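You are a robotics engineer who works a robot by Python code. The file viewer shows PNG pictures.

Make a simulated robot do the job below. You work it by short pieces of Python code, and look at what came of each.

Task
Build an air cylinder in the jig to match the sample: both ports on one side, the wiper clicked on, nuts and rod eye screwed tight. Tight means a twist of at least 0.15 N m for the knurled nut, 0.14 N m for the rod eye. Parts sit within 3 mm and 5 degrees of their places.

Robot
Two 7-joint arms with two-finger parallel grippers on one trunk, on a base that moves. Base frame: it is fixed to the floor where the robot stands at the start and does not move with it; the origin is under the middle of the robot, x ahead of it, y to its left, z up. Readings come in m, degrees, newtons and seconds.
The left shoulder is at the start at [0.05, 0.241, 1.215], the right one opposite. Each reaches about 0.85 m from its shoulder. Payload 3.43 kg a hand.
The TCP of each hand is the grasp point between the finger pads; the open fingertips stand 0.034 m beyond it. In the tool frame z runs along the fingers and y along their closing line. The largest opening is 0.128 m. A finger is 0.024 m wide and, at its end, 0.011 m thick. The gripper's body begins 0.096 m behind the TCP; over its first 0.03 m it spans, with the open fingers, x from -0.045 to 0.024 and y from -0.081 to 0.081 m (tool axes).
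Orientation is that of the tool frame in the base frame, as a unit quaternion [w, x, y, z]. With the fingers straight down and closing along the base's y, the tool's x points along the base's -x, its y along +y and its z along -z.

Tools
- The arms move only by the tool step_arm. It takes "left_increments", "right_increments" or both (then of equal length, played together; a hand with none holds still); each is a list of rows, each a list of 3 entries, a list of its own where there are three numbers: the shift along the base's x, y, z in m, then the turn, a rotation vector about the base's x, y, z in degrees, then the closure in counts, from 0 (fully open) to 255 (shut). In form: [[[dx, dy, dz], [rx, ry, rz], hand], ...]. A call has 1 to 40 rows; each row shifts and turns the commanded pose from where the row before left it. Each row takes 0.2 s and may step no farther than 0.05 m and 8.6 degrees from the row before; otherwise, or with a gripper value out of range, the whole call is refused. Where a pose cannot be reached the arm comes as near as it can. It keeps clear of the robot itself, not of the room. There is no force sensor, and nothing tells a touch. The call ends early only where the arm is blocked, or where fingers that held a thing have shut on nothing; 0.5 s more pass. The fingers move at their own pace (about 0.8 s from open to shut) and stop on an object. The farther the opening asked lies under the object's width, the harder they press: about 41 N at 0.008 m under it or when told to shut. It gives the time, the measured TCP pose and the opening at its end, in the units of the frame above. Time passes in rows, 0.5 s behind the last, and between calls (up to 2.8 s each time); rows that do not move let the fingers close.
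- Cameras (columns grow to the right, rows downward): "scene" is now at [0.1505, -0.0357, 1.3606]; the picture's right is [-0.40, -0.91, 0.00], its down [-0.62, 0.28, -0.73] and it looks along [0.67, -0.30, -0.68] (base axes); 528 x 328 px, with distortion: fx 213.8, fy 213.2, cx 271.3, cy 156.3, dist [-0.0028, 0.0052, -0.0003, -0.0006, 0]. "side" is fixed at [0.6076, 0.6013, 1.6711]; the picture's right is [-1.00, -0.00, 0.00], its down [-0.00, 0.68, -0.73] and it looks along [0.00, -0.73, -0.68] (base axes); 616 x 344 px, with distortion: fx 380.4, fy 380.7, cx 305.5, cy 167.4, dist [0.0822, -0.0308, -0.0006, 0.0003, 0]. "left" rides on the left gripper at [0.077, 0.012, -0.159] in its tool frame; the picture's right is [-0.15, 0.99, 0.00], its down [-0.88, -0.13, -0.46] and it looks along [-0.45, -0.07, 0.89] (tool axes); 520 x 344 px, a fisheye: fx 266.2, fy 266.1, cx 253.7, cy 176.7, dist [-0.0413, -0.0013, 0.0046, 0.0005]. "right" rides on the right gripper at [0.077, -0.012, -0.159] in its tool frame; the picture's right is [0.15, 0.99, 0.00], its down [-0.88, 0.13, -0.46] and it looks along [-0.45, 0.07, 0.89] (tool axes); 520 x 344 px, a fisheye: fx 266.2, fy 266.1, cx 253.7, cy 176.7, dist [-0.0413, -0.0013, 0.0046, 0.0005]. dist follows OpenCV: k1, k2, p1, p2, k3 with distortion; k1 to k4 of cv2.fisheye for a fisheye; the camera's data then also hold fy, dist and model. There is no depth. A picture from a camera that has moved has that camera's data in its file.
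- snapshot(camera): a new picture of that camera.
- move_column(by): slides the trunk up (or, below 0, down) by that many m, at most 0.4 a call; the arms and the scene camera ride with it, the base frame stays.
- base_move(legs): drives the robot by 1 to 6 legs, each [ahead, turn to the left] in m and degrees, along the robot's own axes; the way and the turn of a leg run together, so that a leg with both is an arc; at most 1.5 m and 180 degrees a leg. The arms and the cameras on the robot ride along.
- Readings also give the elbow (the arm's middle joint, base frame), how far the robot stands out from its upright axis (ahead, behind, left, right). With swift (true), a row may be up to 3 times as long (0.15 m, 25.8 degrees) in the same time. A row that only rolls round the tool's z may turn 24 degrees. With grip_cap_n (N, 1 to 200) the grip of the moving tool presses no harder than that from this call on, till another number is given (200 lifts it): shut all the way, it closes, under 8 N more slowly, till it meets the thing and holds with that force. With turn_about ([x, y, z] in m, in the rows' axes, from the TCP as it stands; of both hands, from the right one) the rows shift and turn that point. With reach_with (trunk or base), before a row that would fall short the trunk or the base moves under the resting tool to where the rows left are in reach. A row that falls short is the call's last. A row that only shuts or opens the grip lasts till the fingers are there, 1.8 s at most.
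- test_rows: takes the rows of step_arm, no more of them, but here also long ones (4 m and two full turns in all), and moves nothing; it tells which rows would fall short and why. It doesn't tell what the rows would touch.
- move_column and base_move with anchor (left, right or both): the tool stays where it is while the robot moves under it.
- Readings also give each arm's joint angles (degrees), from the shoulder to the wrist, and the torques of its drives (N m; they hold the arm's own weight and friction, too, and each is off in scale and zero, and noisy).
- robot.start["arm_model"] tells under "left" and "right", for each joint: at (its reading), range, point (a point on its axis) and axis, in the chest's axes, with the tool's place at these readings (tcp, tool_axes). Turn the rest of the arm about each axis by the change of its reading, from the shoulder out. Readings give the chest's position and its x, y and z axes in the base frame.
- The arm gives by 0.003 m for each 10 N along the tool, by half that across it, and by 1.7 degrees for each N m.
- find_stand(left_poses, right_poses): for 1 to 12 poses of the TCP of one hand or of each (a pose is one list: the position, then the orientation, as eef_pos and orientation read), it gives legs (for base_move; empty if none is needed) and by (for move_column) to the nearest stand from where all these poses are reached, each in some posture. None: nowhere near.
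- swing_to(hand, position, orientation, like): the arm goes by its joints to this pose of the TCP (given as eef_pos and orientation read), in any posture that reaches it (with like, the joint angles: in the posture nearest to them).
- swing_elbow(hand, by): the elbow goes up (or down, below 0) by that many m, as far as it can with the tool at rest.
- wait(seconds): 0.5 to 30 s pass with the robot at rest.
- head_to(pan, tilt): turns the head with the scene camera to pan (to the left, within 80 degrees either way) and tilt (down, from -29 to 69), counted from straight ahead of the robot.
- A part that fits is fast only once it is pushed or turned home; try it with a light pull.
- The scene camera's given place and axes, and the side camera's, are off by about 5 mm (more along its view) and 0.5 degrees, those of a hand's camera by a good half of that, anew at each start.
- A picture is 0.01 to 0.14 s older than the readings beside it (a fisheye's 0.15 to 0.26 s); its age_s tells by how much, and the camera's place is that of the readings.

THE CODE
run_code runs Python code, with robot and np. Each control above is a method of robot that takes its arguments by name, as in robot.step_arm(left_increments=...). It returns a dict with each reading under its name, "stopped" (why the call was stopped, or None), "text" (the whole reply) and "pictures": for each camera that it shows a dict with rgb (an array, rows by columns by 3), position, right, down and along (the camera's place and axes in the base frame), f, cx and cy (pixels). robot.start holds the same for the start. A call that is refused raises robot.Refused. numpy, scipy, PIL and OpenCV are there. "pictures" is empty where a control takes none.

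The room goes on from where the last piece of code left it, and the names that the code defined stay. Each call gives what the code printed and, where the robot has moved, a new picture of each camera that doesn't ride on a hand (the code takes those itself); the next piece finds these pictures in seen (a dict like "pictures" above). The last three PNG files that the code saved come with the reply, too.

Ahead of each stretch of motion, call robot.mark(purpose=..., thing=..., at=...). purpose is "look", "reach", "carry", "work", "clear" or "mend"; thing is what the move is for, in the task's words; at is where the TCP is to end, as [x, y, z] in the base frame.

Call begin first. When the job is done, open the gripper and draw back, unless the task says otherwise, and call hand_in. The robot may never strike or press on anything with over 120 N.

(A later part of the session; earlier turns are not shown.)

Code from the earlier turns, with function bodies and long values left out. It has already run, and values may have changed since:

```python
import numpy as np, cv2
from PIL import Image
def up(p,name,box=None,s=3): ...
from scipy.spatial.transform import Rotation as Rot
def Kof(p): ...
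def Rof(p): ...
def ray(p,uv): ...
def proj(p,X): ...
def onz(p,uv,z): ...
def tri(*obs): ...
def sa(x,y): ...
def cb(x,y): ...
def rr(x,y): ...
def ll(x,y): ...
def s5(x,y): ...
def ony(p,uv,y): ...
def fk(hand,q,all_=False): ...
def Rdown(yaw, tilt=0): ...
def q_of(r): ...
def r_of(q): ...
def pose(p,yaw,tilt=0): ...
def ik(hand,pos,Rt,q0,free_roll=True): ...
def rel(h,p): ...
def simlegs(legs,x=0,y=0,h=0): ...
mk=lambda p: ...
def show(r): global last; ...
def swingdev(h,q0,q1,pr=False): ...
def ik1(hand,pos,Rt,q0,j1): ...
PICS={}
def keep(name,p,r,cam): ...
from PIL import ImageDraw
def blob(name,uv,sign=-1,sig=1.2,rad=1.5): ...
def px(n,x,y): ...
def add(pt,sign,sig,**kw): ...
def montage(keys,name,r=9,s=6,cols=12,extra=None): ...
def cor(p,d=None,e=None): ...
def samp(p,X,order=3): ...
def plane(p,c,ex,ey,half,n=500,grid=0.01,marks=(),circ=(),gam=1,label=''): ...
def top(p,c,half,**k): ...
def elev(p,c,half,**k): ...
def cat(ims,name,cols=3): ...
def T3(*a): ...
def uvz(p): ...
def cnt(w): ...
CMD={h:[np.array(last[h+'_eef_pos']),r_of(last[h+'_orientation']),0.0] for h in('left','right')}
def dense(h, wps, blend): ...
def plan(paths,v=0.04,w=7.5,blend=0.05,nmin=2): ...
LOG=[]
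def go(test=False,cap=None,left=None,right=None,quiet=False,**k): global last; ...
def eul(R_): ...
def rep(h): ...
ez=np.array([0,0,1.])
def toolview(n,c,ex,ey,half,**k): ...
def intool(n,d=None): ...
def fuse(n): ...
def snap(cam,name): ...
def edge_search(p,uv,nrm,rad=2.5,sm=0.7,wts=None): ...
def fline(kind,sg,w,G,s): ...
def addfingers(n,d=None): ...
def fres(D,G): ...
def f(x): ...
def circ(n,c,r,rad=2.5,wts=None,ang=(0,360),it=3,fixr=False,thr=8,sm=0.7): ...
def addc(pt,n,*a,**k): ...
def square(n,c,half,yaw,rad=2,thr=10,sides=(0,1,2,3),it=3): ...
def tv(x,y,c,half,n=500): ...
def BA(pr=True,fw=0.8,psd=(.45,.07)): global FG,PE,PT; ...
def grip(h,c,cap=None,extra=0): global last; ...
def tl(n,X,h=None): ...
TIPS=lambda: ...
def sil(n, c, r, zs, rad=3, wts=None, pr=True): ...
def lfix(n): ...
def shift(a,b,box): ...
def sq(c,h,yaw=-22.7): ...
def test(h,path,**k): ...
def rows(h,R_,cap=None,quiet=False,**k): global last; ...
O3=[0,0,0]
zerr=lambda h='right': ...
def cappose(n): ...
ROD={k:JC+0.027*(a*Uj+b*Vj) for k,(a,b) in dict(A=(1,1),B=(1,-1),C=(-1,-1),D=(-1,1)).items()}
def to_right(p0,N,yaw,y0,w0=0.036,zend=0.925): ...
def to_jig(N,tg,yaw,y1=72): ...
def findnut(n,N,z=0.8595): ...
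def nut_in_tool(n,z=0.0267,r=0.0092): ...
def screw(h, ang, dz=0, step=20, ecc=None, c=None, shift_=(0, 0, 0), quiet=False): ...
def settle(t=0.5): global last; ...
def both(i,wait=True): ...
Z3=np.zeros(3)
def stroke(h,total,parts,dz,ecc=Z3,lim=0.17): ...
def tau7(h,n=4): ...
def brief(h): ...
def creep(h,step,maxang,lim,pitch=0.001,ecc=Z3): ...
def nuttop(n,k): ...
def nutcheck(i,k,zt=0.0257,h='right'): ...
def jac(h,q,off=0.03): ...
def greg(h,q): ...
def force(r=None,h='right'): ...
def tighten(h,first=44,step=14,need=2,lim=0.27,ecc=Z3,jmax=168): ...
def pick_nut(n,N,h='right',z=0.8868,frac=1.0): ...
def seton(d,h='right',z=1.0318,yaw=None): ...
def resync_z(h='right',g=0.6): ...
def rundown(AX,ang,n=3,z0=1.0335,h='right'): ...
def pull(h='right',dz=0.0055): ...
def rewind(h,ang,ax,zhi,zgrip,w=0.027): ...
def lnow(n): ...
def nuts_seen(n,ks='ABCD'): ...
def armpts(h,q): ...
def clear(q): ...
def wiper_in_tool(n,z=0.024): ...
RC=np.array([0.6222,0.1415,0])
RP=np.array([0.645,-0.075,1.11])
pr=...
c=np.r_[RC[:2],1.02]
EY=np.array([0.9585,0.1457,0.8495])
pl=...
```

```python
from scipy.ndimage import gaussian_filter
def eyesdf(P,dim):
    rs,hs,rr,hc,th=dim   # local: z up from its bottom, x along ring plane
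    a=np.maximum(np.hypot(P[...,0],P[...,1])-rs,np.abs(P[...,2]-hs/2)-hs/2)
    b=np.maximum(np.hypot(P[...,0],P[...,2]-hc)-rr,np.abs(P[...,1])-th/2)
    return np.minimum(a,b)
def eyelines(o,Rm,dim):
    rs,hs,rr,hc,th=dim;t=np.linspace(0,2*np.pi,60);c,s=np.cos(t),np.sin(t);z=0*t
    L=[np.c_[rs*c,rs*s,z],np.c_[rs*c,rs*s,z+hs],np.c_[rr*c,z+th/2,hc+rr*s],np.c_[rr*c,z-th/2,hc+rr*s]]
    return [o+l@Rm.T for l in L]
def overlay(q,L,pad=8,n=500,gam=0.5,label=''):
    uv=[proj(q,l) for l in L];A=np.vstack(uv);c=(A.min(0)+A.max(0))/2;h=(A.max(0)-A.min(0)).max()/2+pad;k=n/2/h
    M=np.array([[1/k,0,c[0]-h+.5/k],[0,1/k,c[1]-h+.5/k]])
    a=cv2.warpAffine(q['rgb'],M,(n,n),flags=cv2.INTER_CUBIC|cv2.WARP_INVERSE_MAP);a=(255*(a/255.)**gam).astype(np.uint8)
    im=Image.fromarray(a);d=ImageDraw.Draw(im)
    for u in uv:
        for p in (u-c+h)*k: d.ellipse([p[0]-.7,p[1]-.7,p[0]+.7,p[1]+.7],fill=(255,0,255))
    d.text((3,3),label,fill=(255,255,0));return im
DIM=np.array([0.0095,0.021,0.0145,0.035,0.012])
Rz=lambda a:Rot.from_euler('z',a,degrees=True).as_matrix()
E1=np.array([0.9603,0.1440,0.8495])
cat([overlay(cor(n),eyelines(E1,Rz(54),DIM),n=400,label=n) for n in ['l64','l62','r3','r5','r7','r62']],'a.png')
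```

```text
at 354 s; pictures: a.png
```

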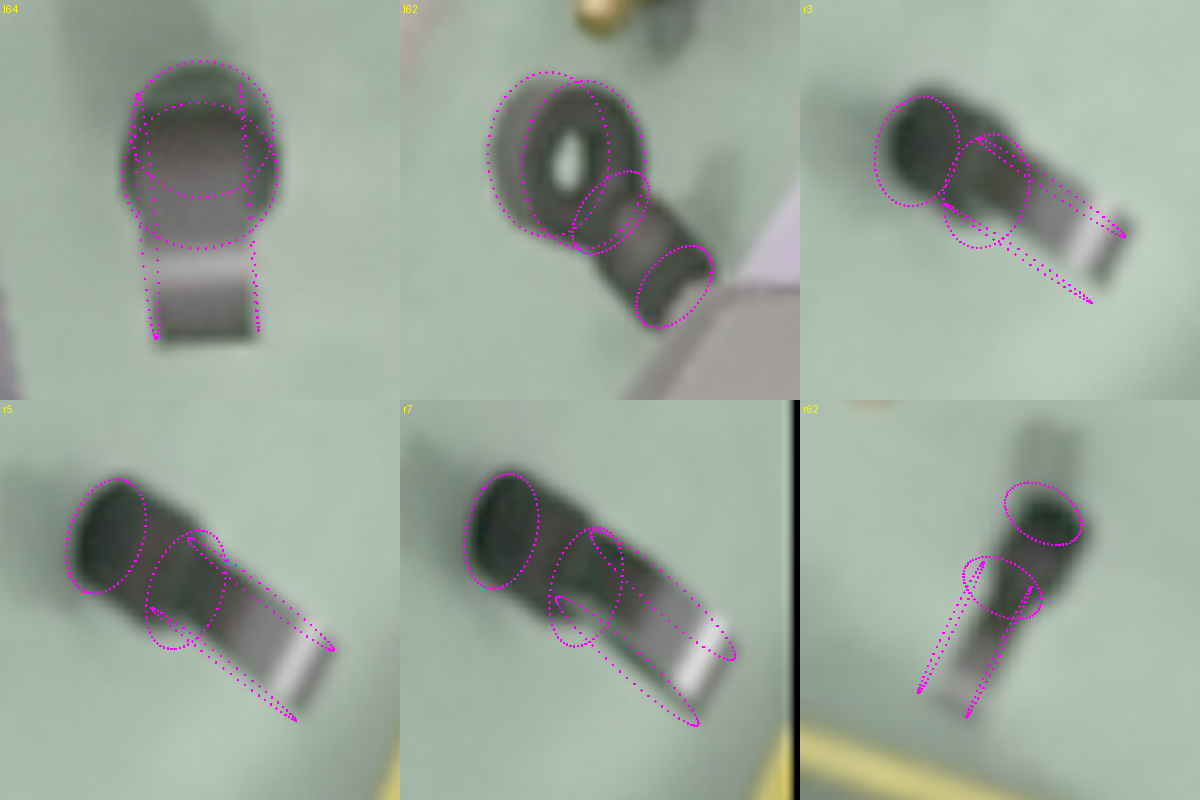

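```python
E1=np.array([0.9602,0.1443,0.8495])
robot.mark(purpose='reach',thing='rod eye',at=(E1+0.0585*ez).tolist())
go(left=[(E1+0.085*ez,Rdown(55.5),cnt(0.032)),(E1+0.0585*ez,Rdown(55.5),cnt(0.022))],v=0.016,w=5,blend=0.01)
settle();snap('left','l65');rep('left')
print(tl('l65',E1))
cat([overlay(cor('l65'),eyelines(E1,Rz(55.5),DIM),n=600,pad=25,label='l65')],'a.png')
```

```text
355.4 left [0.9593, 0.1452, 0.9078] [55.44  0.2   0.11] err mm [-0.9  0.9 -0.2] deg [-0.11  0.2  -0.06] w 0.0239 
    q [86.3, 3.1, -100.4, 31.9, -82.7, 81.3, -85.6] tau [26.33, 0.5, 2.36, -1.12, -0.12, -0.11, 0.0]
355.9 left [0.9593, 0.1456, 0.9079] [55.44  0.2   0.11] err mm [-0.9  1.3 -0.1] deg [-0.11  0.2  -0.06] w 0.0239 
    q [86.3, 3.1, -100.4, 32.0, -82.7, 81.3, -85.5] tau [27.45, 0.4, 2.39, -0.99, -0.09, -0.04, 0.05]
[-0.1614 -1.373  58.7721]
at 356 s; pictures: scene, side, a.png
```

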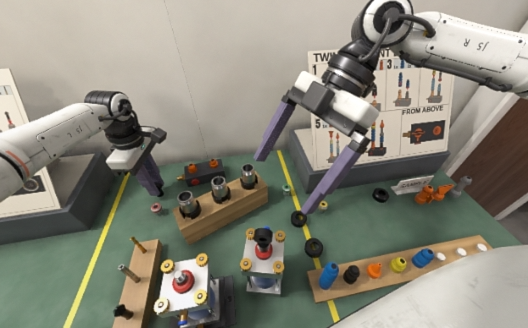

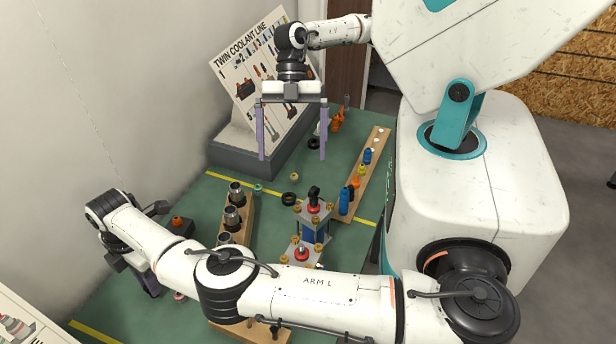

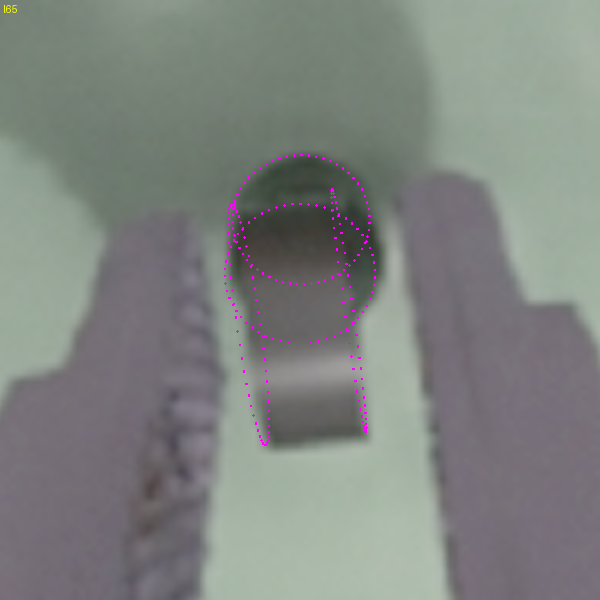

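```python
rows('left',[([0.0008,-0.0006,0],O3,cnt(0.022)),(O3,O3,255)])
settle();snap('left','l66');rep('left')
Rt=np.diag([1.,-1,-1])  # eye's local frame in the tool frame
cat([overlay(intool('l66'),eyelines(np.array([0,0,0.0587]),Rt,DIM),n=600,pad=25,label='l66')],'a.png')
```

```text
356.7 left [0.9606, 0.1437, 0.9087] [55.44  0.2   0.11] err mm [-0.4 -0.   0.7] deg [-0.11  0.2  -0.06] w 0.0118 
    q [86.2, 2.7, -100.4, 31.2, -82.7, 81.4, -85.9] tau [27.02, 0.38, 2.12, -1.19, -0.16, -0.07, -0.01]
357.2 left [0.9606, 0.1438, 0.9087] [55.44  0.2   0.11] err mm [-0.4  0.1  0.7] deg [-0.11  0.2  -0.06] w 0.0118 
    q [86.2, 2.7, -100.3, 31.1, -82.7, 81.4, -86.0] tau [27.4, 0.74, 2.29, -1.19, -0.17, -0.02, -0.02]
at 357 s; pictures: scene, side, a.png
```

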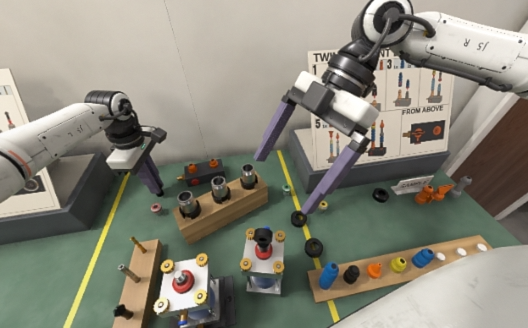

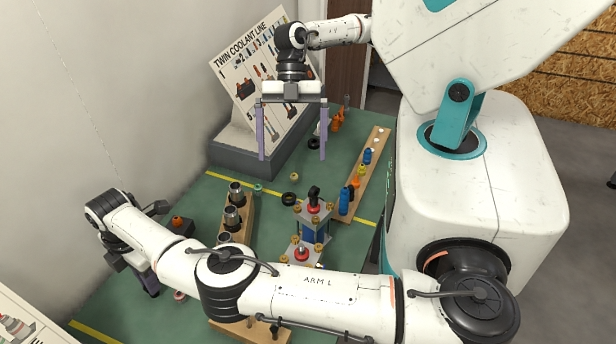

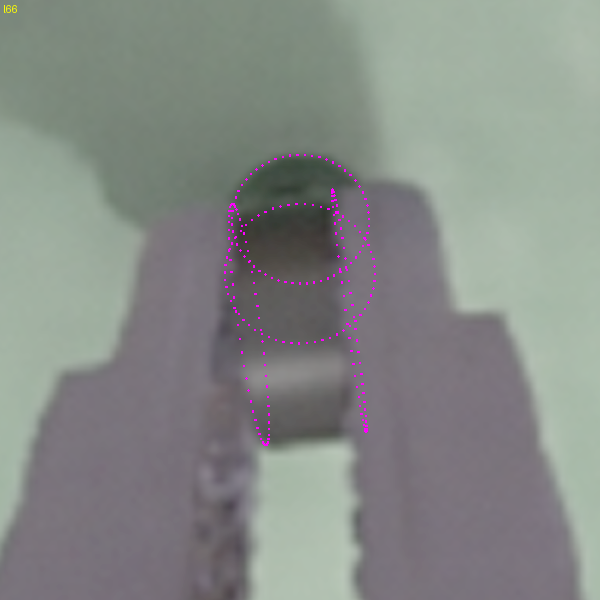

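```python
RC2=np.array([0.6212,0.1409,0.])
for y in (225,235,245,255):
    pl=[(E1+0.15*ez,Rdown(65),None),(np.array([0.81,0.16,1.10]),Rdown(145),None),(RC2+np.array([0.02,0,1.125]),Rdown(y-12),None),(RC2+1.103*ez,Rdown(y),None)]
    test('left',pl)
```

```text
18 every row is in reach 
19 every row is in reach 
19 every row is in reach 
20 every row is in reach
at 357 s; pictures: scene, side
```

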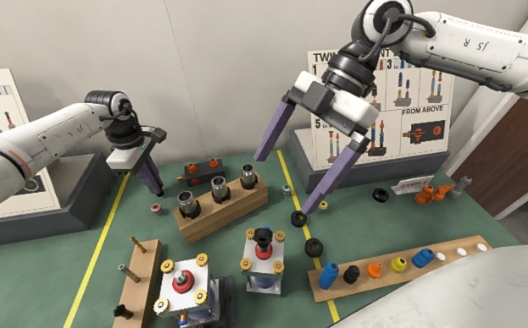

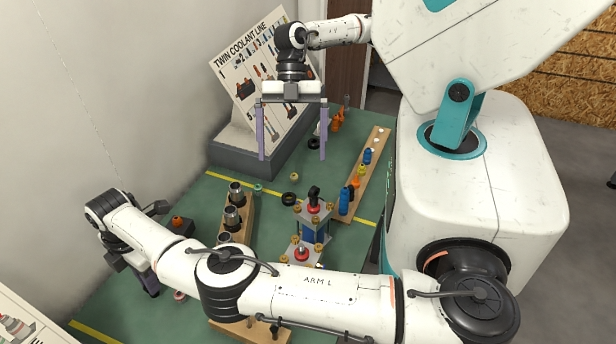

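```python
robot.mark(purpose='carry',thing='rod eye',at=(RC2+1.089*ez).tolist())
y=240
p0=CMD['left'][0]
pl=[(np.r_[p0[:2],1.0],Rdown(62),None),(np.array([0.81,0.16,1.105]),Rdown(145),None),(RC2+np.array([0.02,0,1.125]),Rdown(y-12),None),(RC2+1.108*ez,Rdown(y),None)]
go(left=pl,v=0.035,w=8.3,blend=0.05)
settle();snap('left','l67');snap('right','r67');snap('scene','c67');snap('side','s67');rep('left')
def eyenow(n,e=(0,0,0.0592)):
    p=PICS[n];return p['left_pos']+p['left_R']@np.array(e),p['left_R']@Rt
def rodlines(c):
    t=np.linspace(0,2*np.pi,40);return [np.c_[c[0]+r*np.cos(t),c[1]+r*np.sin(t),0*t+z] for r,z in ((0.005,1.030),(0.007,1.015),(0.015,0.9935))]
o,Rm=eyenow('l67');print(o)
cat([overlay(cor(n),eyelines(o,Rm,DIM)+rodlines(RC2),n=500,label=n,gam=.7) for n in ['l67','r67','c67']],'a.png')
up(PICS['l67'],'b.png',None,2)
```

```text
363.1 left [0.6212, 0.1423, 1.1085] [-119.74   -0.06    0.1 ] err mm [0.  1.4 0.5] deg [-0.1  -0.06  0.26] w 0.0118 
    q [134.4, 22.2, -105.5, 120.1, -52.1, 74.2, 157.4] tau [15.35, 0.76, 3.22, -3.56, -0.08, 0.01, 0.05]
363.6 left [0.6216, 0.1425, 1.1091] [-119.74   -0.06    0.1 ] err mm [0.4 1.6 1.1] deg [-0.1  -0.06  0.26] w 0.0118 
    q [134.4, 22.2, -105.4, 120.0, -52.0, 74.4, 157.3] tau [15.03, 1.02, 3.14, -2.93, -0.15, -0.05, 0.01]
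[0.6212 0.1422 1.0498]
at 364 s; pictures: scene, side, a.png, b.png
```

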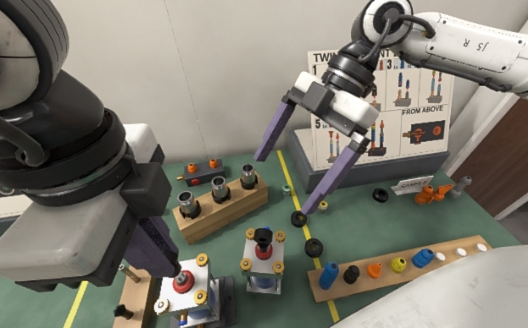

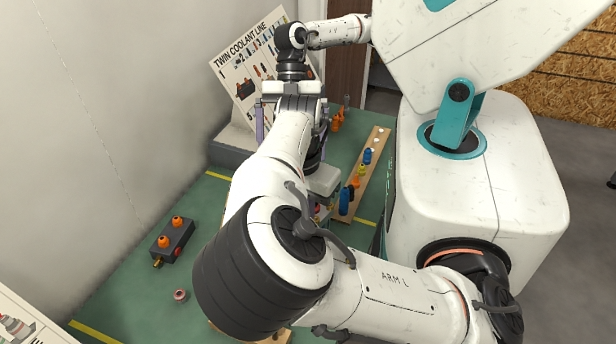

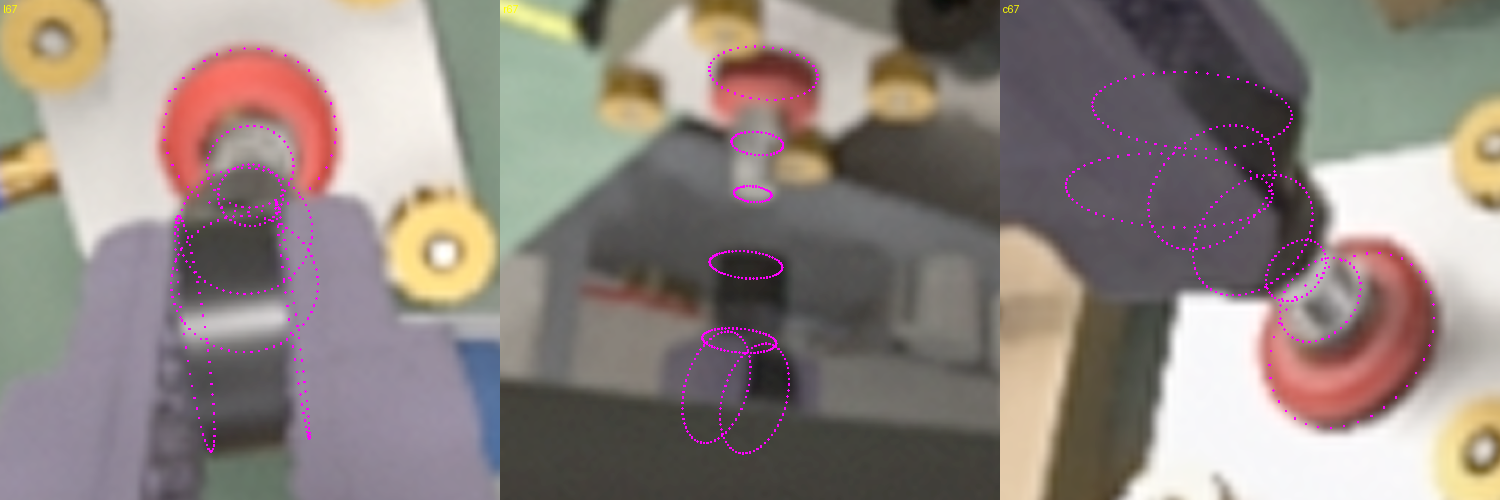

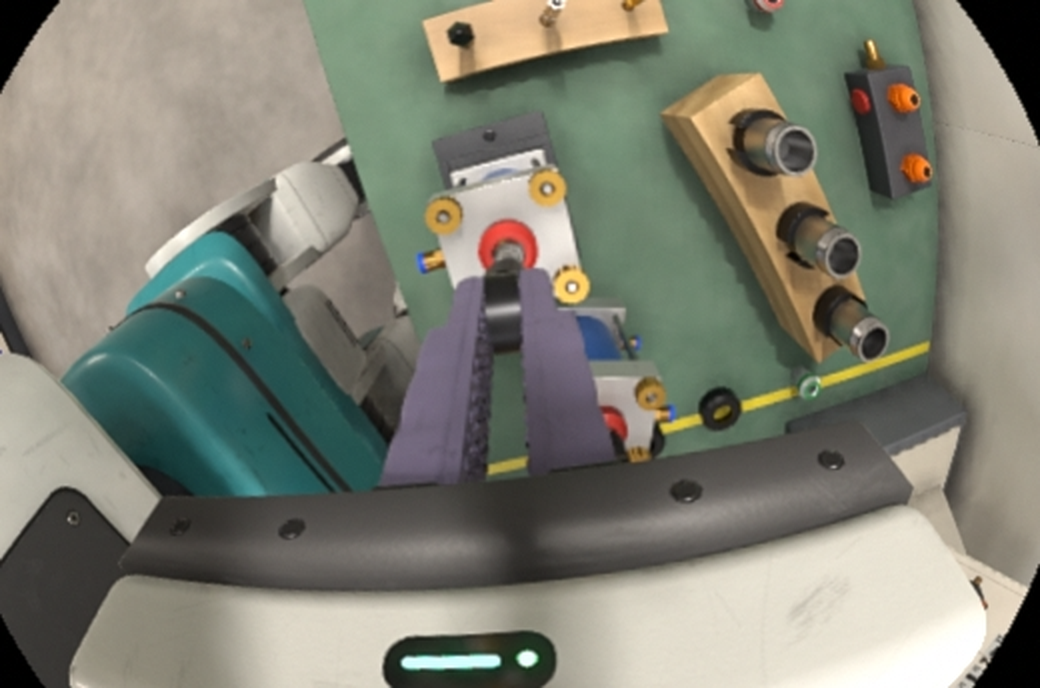

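```python
AX=RC2+np.array([0.0007,-0.0014,0])
go(left=[(AX+1.0915*ez,None,None)],v=0.01)
def look(i):
    settle();snap('left','l%d'%i);snap('right','r%d'%i);snap('scene','c%d'%i);rep('left')
    o,Rm=eyenow('l%d'%i);print('eye bottom',o)
    c=np.r_[RC2[:2],1.025]
    cat([overlay(cor('l%d'%i),eyelines(o,Rm,DIM)+rodlines(RC2),n=500,gam=.7),elev('r%d'%i,c,0.035,n=500,gam=0.55,marks=[np.r_[RC2[:2],z] for z in (1.030,1.015,0.9935)]+[o]),top('c%d'%i,c,0.035,gam=.7)],'a.png')
look(68)
TAU0=np.mean([LOG[-1]['left_joint torques'],last['left_joint torques']],0)
```

```text
364.6 left [0.6219, 0.1413, 1.0917] [-119.74   -0.06    0.1 ] err mm [0.  1.8 0.2] deg [-0.1  -0.06  0.26] w 0.0118 
    q [133.0, 21.4, -107.0, 121.2, -54.3, 72.0, 158.4] tau [14.83, 0.75, 3.15, -3.13, -0.12, -0.08, 0.02]
365.1 left [0.6219, 0.1413, 1.0919] [-120.     -0.16    0.04] err mm [0.  1.8 0.4] deg [-0.16  0.04  0.  ] w 0.0118 
    q [133.0, 21.4, -106.9, 121.2, -54.3, 72.0, 158.4] tau [15.65, 1.31, 3.39, -3.2, -0.08, -0.03, 0.01]
eye bottom [0.6216 0.1414 1.033 ]
at 365 s; pictures: scene, side, a.png
```

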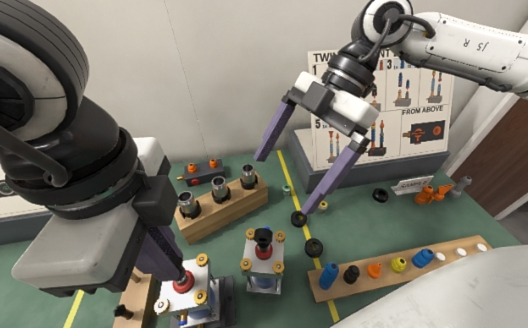

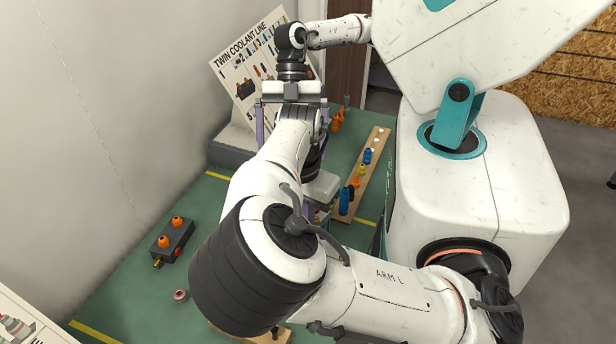

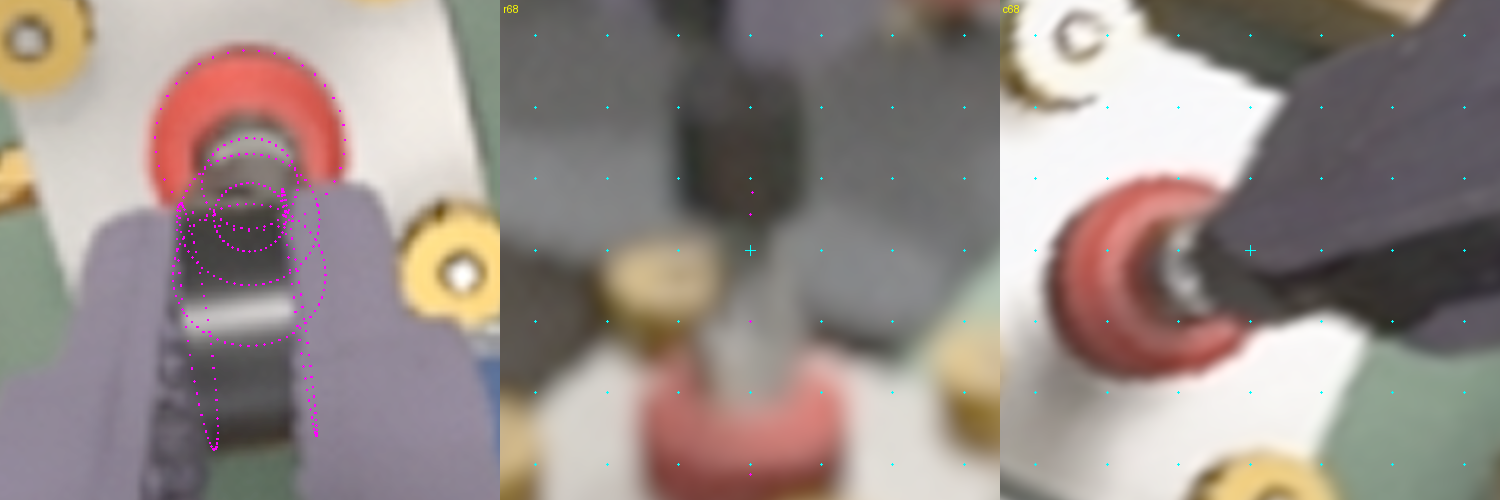

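```python
def fL():
    q=last['left_joint angles'];e=np.array(last['left_joint torques'])-TAU0;w=1/np.array([.35,.4,.2,.2,.12,.15,1])
    return np.linalg.lstsq(jac('left',q,0.06).T*w[:,None],e*w,rcond=None)[0].round(1)
rows('left',[([0,-0.0002,-0.003],O3,255),([0,0,-0.0025],O3,255),([0,0,-0.002],O3,255)])
look(69);print(fL())
```

```text
366.1 left [0.6219, 0.1418, 1.085] [-120.     -0.06    0.1 ] err mm [0.  2.5 1. ] deg [-0.1  -0.06  0.  ] w 0.0118 
    q [132.5, 21.1, -107.6, 121.8, -55.3, 71.0, 159.0] tau [14.48, 0.93, 3.3, -3.08, -0.17, -0.19, 0.11]
366.6 left [0.6218, 0.1418, 1.0851] [-120.     -0.06    0.1 ] err mm [-0.1  2.5  1.1] deg [-0.1  -0.06  0.  ] w 0.0118 
    q [132.5, 21.1, -107.6, 121.8, -55.3, 71.0, 159.0] tau [14.82, 1.35, 3.82, -3.04, -0.04, -0.11, 0.04]
eye bottom [0.6214 0.1416 1.0256]
[-0.6 -0.3  0.7]
at 367 s; pictures: scene, side, a.png
```

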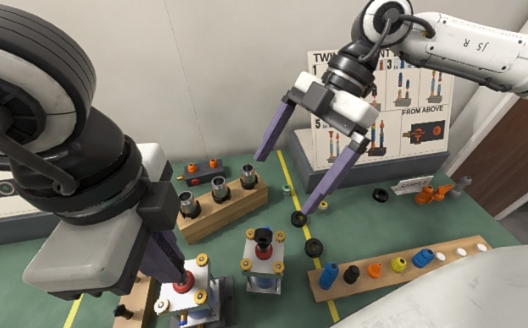

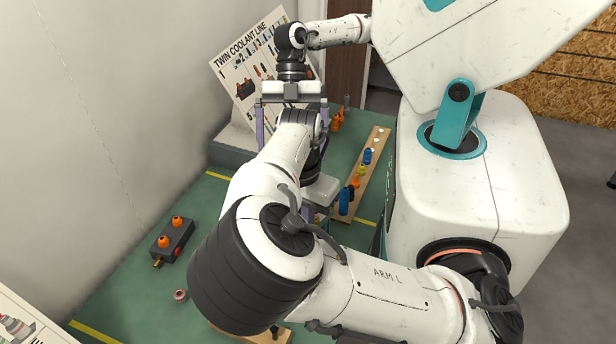

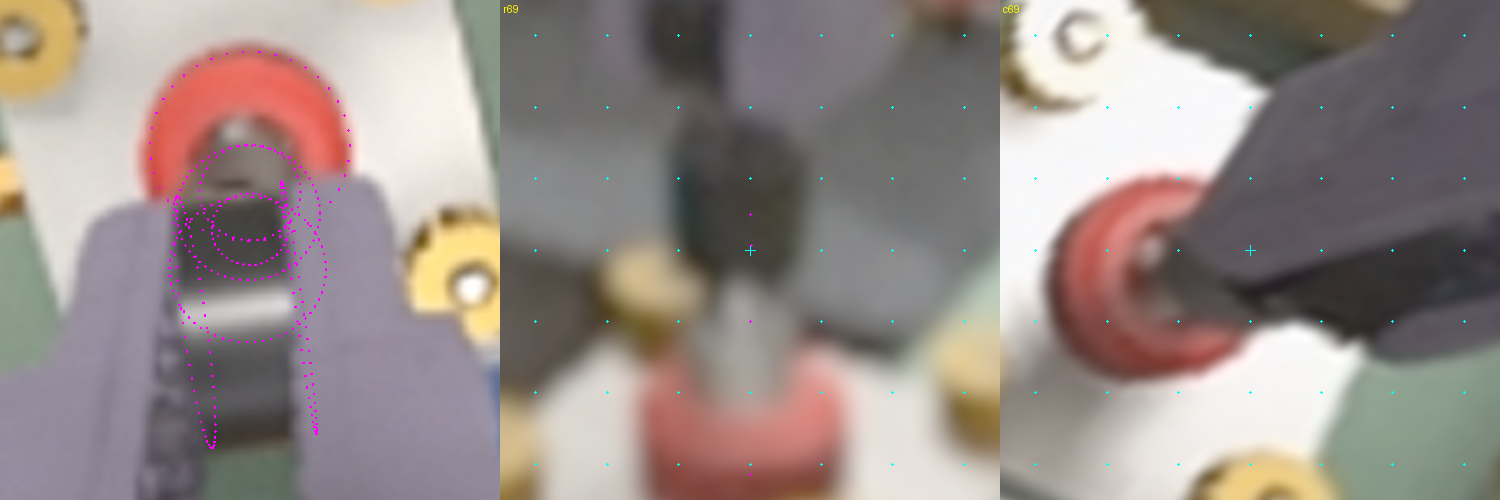

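```python
rows('left',[([0,-0.0003,-0.002],O3,255),([0,-0.0002,-0.002],O3,255)])
look(70);print(fL())
```

```text
367.1 left [0.6213, 0.1409, 1.0824] [-119.84    0.2     0.11] err mm [-0.6  2.1  2.4] deg [ 0.11 -0.2   0.16] w 0.0118 
    q [132.3, 20.8, -107.9, 121.9, -55.6, 70.7, 159.3] tau [13.54, 1.13, 3.29, -2.97, -0.1, -0.71, -0.05]
367.6 left [0.6213, 0.141, 1.0824] [-119.84    0.2     0.11] err mm [-0.6  2.2  2.4] deg [ 0.11 -0.2   0.16] w 0.0118 
    q [132.3, 20.8, -107.9, 121.9, -55.6, 70.7, 159.3] tau [14.27, 1.06, 3.76, -3.21, 0.06, -0.59, -0.01]
eye bottom [0.6212 0.1416 1.0235]
[-1.  -1.9 -1.2]
at 368 s; pictures: scene, side, a.png
```

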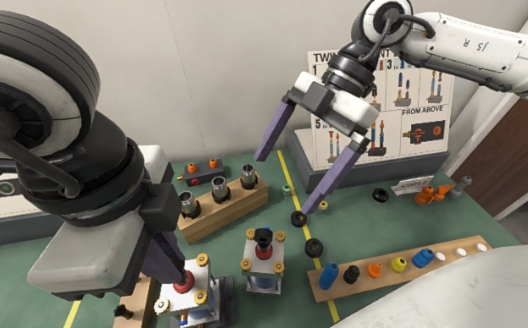

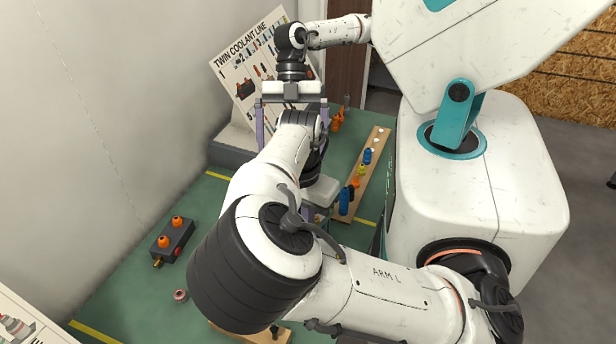

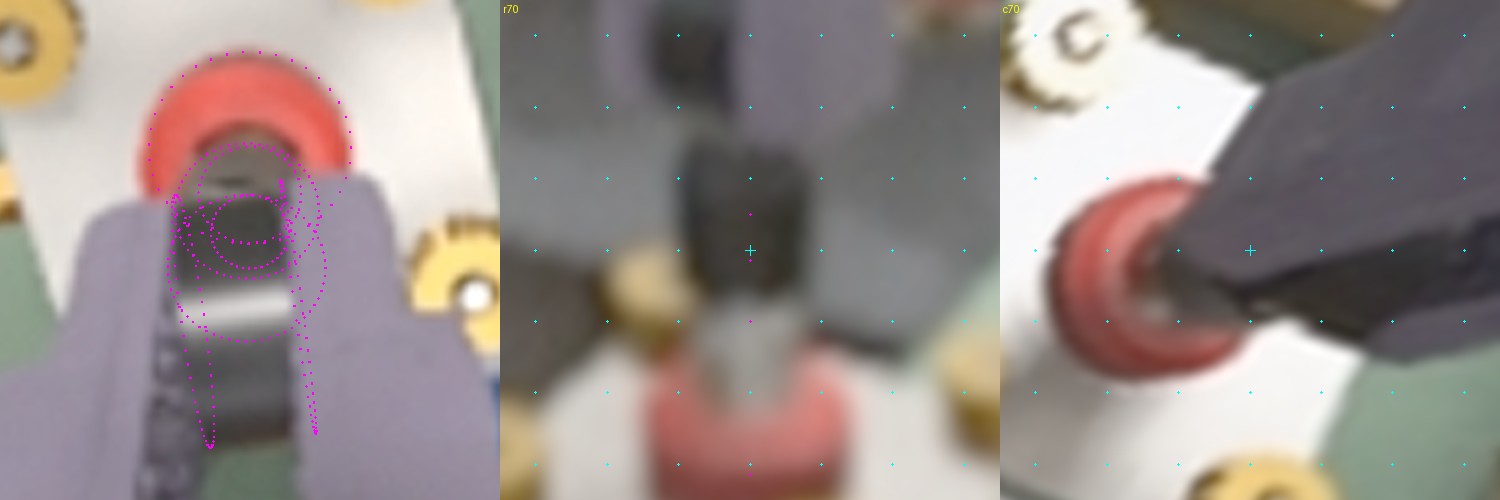

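```python
rows('left',[([0.0001,0.0005,-0.0012],O3,255),([0,0.0002,-0.0012],O3,255)])
look(71);print(fL())
```

```text
368.2 left [0.6214, 0.141, 1.0824] [-119.84    0.2     0.11] err mm [-0.6  1.5  4.8] deg [ 0.11 -0.2   0.16] w 0.0118 
    q [132.2, 20.9, -107.9, 121.9, -55.7, 70.7, 159.2] tau [11.43, 0.52, 2.09, -1.79, -0.22, -0.53, 0.0]
368.7 left [0.6214, 0.141, 1.0824] [-119.84    0.2     0.11] err mm [-0.6  1.5  4.8] deg [ 0.11 -0.2   0.16] w 0.0118 
    q [132.2, 20.9, -107.9, 121.9, -55.7, 70.7, 159.2] tau [12.14, 0.48, 2.43, -2.42, -0.11, -0.51, 0.01]
eye bottom [0.6213 0.1416 1.0234]
[-0.4 -2.1 -7.7]
at 369 s; pictures: scene, side, a.png
```

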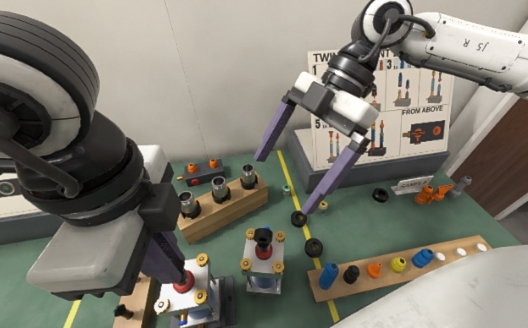

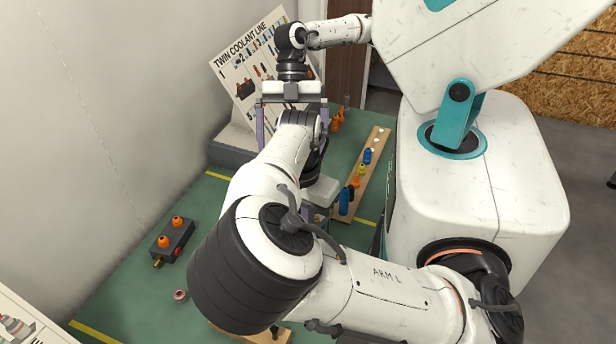

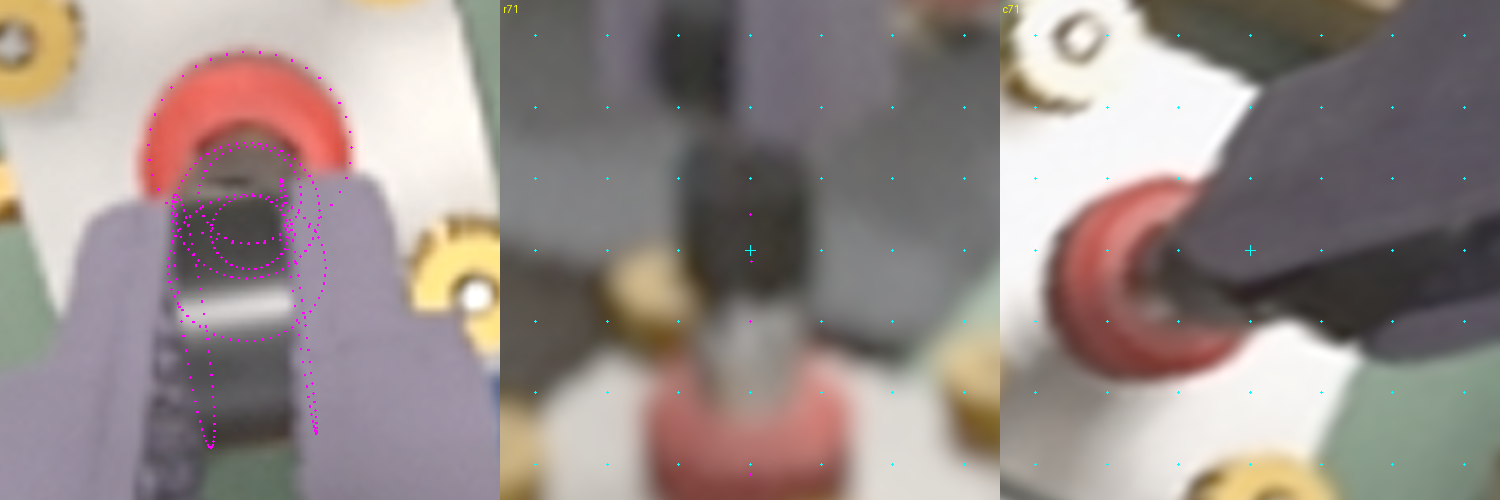

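```python
robot.mark(purpose='work',thing='rod eye',at=[0.6214,0.1412,1.0775])
screw('left',-90,0,step=22.5,ecc=Z3,shift_=(-0.0002,0.0003,0),quiet=True);brief('left');print(fL())
if abs(last['left_joint torques'][6])<0.22 and not last['stopped']:
    screw('left',-225,-0.0002,step=22.5,ecc=Z3,quiet=True);brief('left');print(fL())
look(72);print(fL())
```

```text
370.2 j7 75.9 tau7 -0.1 yawerr 0.09 w 0.0118 z 1.0824 err [0.4 0.6 4.8] tau5,6 [0.27, -0.04]
[-2.4  0.1 -5.2]
372.6 j7 -142.3 tau7 -0.03 yawerr -0.05 w 0.0118 z 1.0803 err [-0.6  1.9  2.9] tau5,6 [-0.04, -0.06]
[-1.6  0.3  0.1]
373.1 left [0.6212, 0.1417, 1.0803] [-75.05   0.09  -0.07] err mm [-0.6  1.9  2.9] deg [ 0.07  0.09 -0.05] w 0.0118 
    q [98.3, 22.1, -76.4, 122.1, -74.4, 99.9, -142.4] tau [15.8, 0.25, 3.73, -1.44, -0.07, -0.18, 0.03]
eye bottom [0.6211 0.1421 1.0211]
[-1.5  0.1  0.9]
at 373 s; pictures: scene, side, a.png
```

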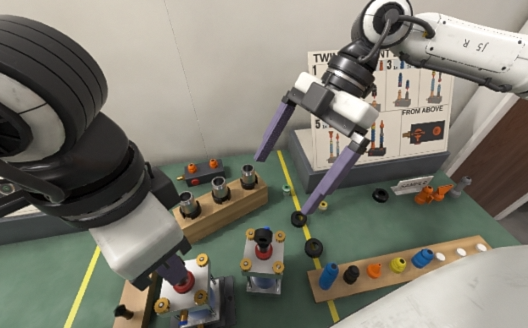

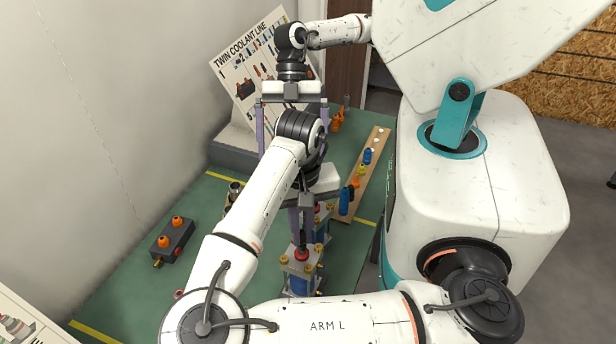

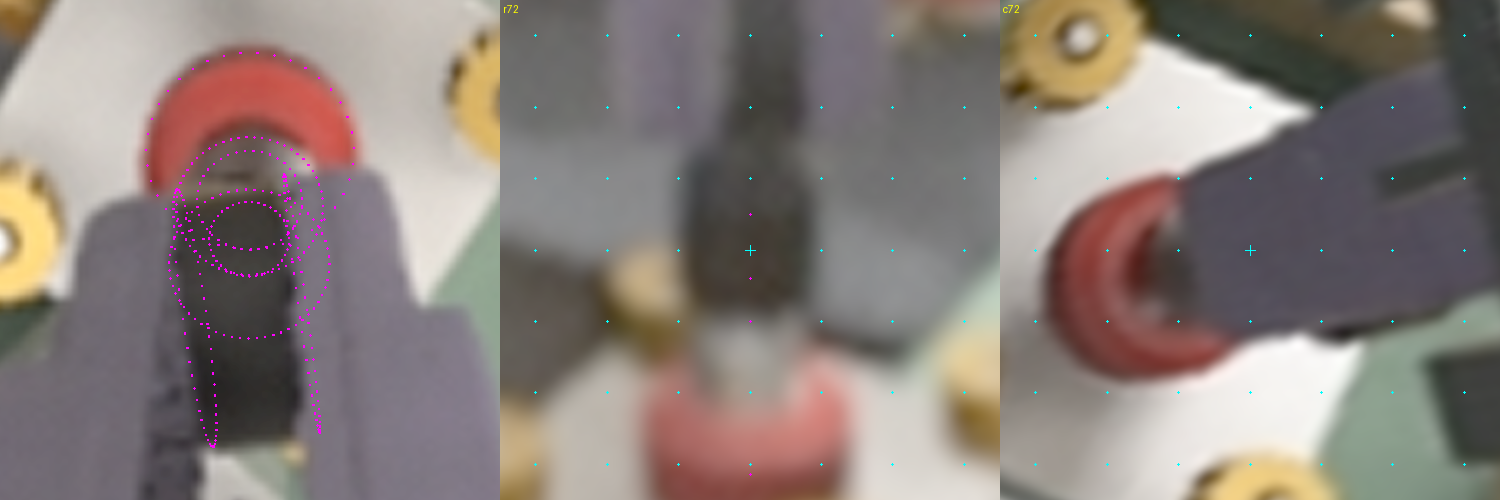

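```python
def rewindE(ang,z,xy=None,wend=None):
    c=cnt(0.040);p=CMD['left'][0];n=int(np.ceil(abs(ang)/23));d=(np.r_[p[:2] if xy is None else xy,z]-p)/n
    rows('left',[(O3,O3,c)]+[(d,[0,0,ang/n],c)]*n+[(O3,O3,c),(O3,O3,255)])
rewindE(270,1.0790)
brief('left');print(fL())
snap('right','r73');c=np.r_[RC2[:2],1.025]
cat([elev(n,c,0.035,n=500,gam=0.55) for n in ['r71','r72','r73']],'a.png')
```

```text
377.8 left [0.6223, 0.1405, 1.0803] [-164.83   -0.02    0.11] err mm [0.5 0.7 1.3] deg [-0.11 -0.01  0.17] w 0.0288 
    q [130.4, 21.5, -106.6, 122.3, -57.2, 71.6, 115.4] tau [14.79, 0.6, 3.53, -2.99, -0.12, 0.0, 0.03]
377.8 j7 115.4 tau7 0.03 yawerr 0.17 w 0.0288 z 1.0803 err [0.5 0.7 1.3] tau5,6 [-0.12, 0.0]
[-0.3 -0.1 -0.2]
at 378 s; pictures: scene, side, a.png
```

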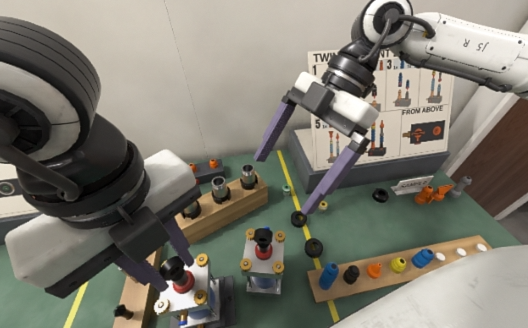

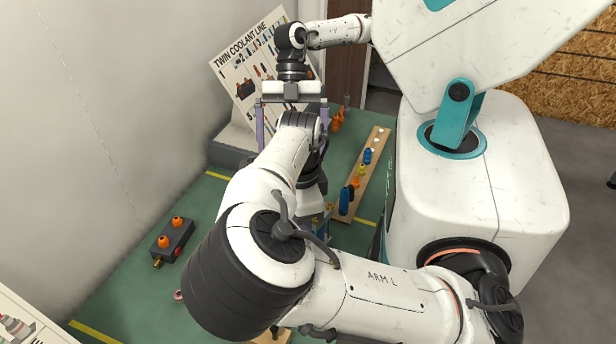

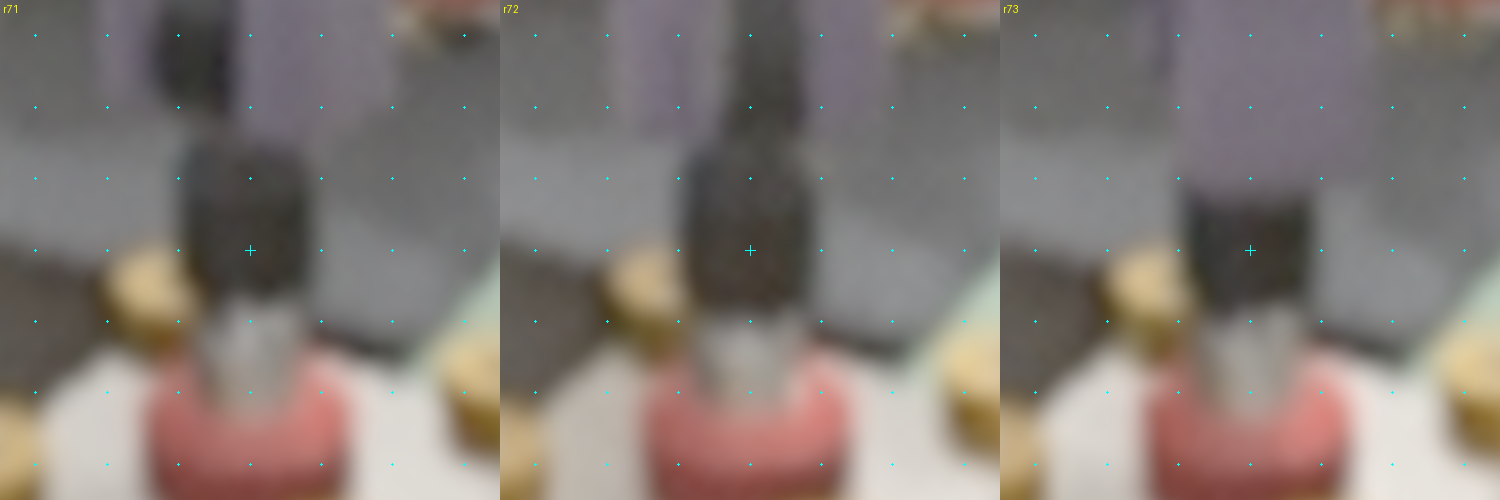

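```python
screw('left',-135,-0.0015,step=22.5,ecc=Z3,quiet=True);brief('left');print(fL())
if abs(last['left_joint torques'][6])<0.22 and not last['stopped']:
    screw('left',-135,-0.0007,step=22.5,ecc=Z3,quiet=True);brief('left');print(fL())
settle();rep('left')
snap('right','r74');snap('left','l74')
cat([elev(n,c,0.035,n=500,gam=0.55) for n in ['r72','r74']]+[top('l74',np.r_[RC2[:2],1.055],0.035,gam=.6)],'a.png')
```

```text
379.5 j7 -11.4 tau7 -0.06 yawerr -0.25 w 0.0288 z 1.08 err [0.3 1.  2.5] tau5,6 [-0.19, -0.2]
[-0.7 -0.2 -0.9]
381.0 j7 -142.3 tau7 -0.04 yawerr -0.14 w 0.0288 z 1.0779 err [-1.2  1.2  1.1] tau5,6 [-0.09, 0.13]
[-1.1  0.9 -0.2]
381.5 left [0.6206, 0.141, 1.0779] [-75.21  -0.07  -0.09] err mm [-1.2  1.2  1.1] deg [-0.09  0.07 -0.21] w 0.0288 
    q [97.7, 22.2, -76.1, 122.4, -74.9, 100.0, -142.4] tau [15.55, 0.18, 3.44, -1.28, -0.03, 0.0, 0.06]
at 382 s; pictures: scene, side, a.png
```

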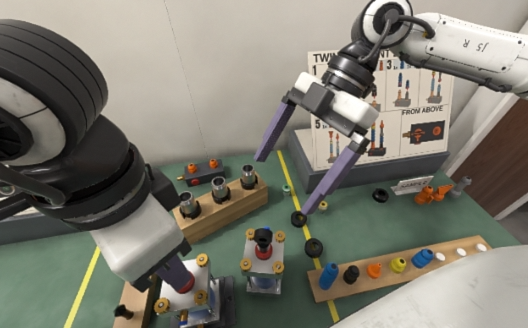

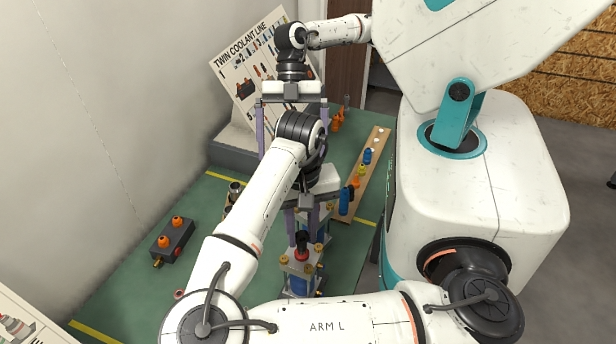

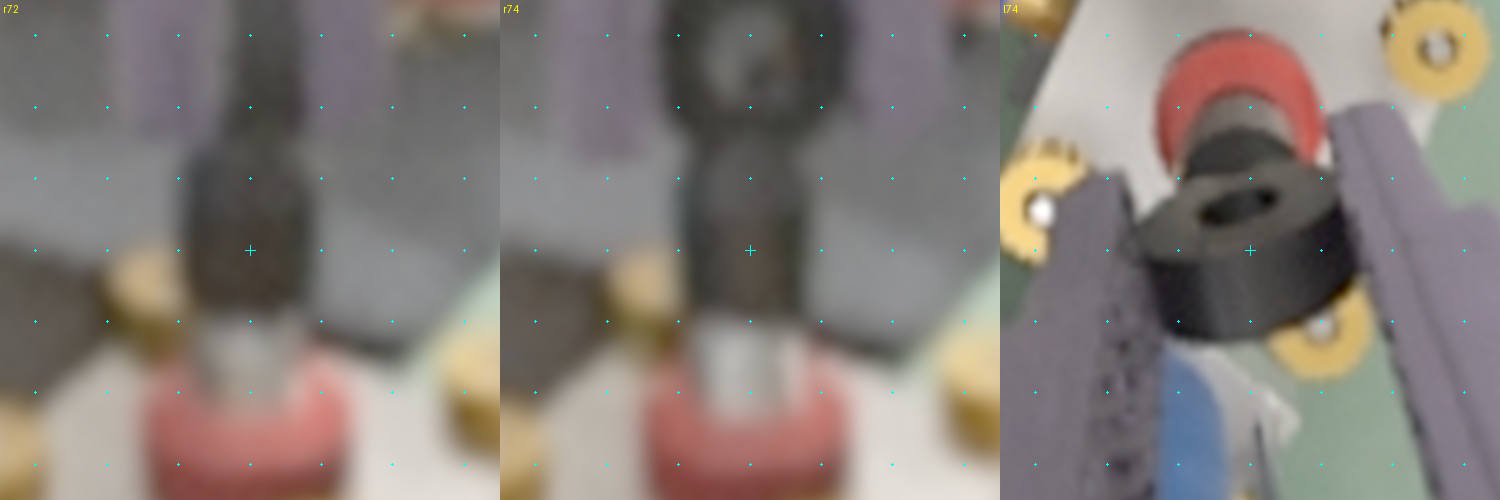

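```python
QR=cor('r74')
def edgez(n):
    q=dict(QR);q['rgb']=PICS[n]['rgb'];zs=np.arange(1.008,1.024,0.0001);xs=np.arange(-0.004,0.0031,0.0005)
    X=np.array([[[RC2[0]+x,RC2[1],z] for x in xs] for z in zs]);g=samp(q,X).mean((1,2));g=(g/255)**2.2
    d=-np.gradient(gaussian_filter(g,3));i=d.argmax();m=(np.abs(np.arange(len(d))-i)<15)*np.maximum(d-0.4*d[i],0)
    return round(float((zs*m).sum()/m.sum()),5)
print([edgez('r%d'%i) for i in (70,71,72,73,74)])
def rewindE(ang,z,cap=None):
    c=cnt(0.040);p=CMD['left'][0];n=int(np.ceil(abs(ang)/23));d=(np.r_[p[:2],z]-p)/n
    rows('left',[(O3,O3,c)]+[(d,[0,0,ang/n],c)]*n+[(O3,O3,255)],cap=cap,quiet=True);brief('left')
k=75
for z,wexp in ((1.0782,0.012),(1.0772,0.029)):
    rewindE(270,z,cap=15)
    if abs(last['left_gripper_width']-wexp)>0.0015 or last['stopped']: print('bad grip');break
    screw('left',-270,-0.0015,step=22.5,ecc=Z3,quiet=True);brief('left');print(fL())
    snap('right','r%d'%k);snap('left','l%d'%k);print('edge',edgez('r%d'%k));k+=1
    if abs(last['left_joint torques'][6])>0.2 or last['stopped'] or abs(last['left_gripper_width']-wexp)>0.0015: break
cat([elev(n,c,0.035,n=500,gam=0.55) for n in ['r74','r%d'%(k-1)]]+[top('l%d'%(k-1),np.r_[RC2[:2],1.055],0.035,gam=.6)],'a.png')
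```

```text
[1.01586, 1.01611, 1.01329, 1.01445, 1.0132]
387.5 j7 115.1 tau7 0.03 yawerr -0.07 w 0.0121 z 1.0802 err [-0.4  1.7  2. ] tau5,6 [-0.13, -0.01]
390.5 j7 -142.1 tau7 -0.08 yawerr -0.05 w 0.0121 z 1.078 err [-1.7  1.4  1.3] tau5,6 [-0.11, -0.09]
[-1.3  0.2  0.5]
edge 1.01219
395.4 j7 115.5 tau7 0.05 yawerr -0.07 w 0.0296 z 1.0773 err [0.4 2.3 0.1] tau5,6 [-0.13, -0.09]
398.3 j7 -142.5 tau7 -0.09 yawerr -0.46 w 0.0296 z 1.0769 err [0.1 2.2 1.2] tau5,6 [-0.18, -0.07]
[-1.4  0.2  1. ]
edge 1.01209
at 398 s; pictures: scene, side, a.png
```

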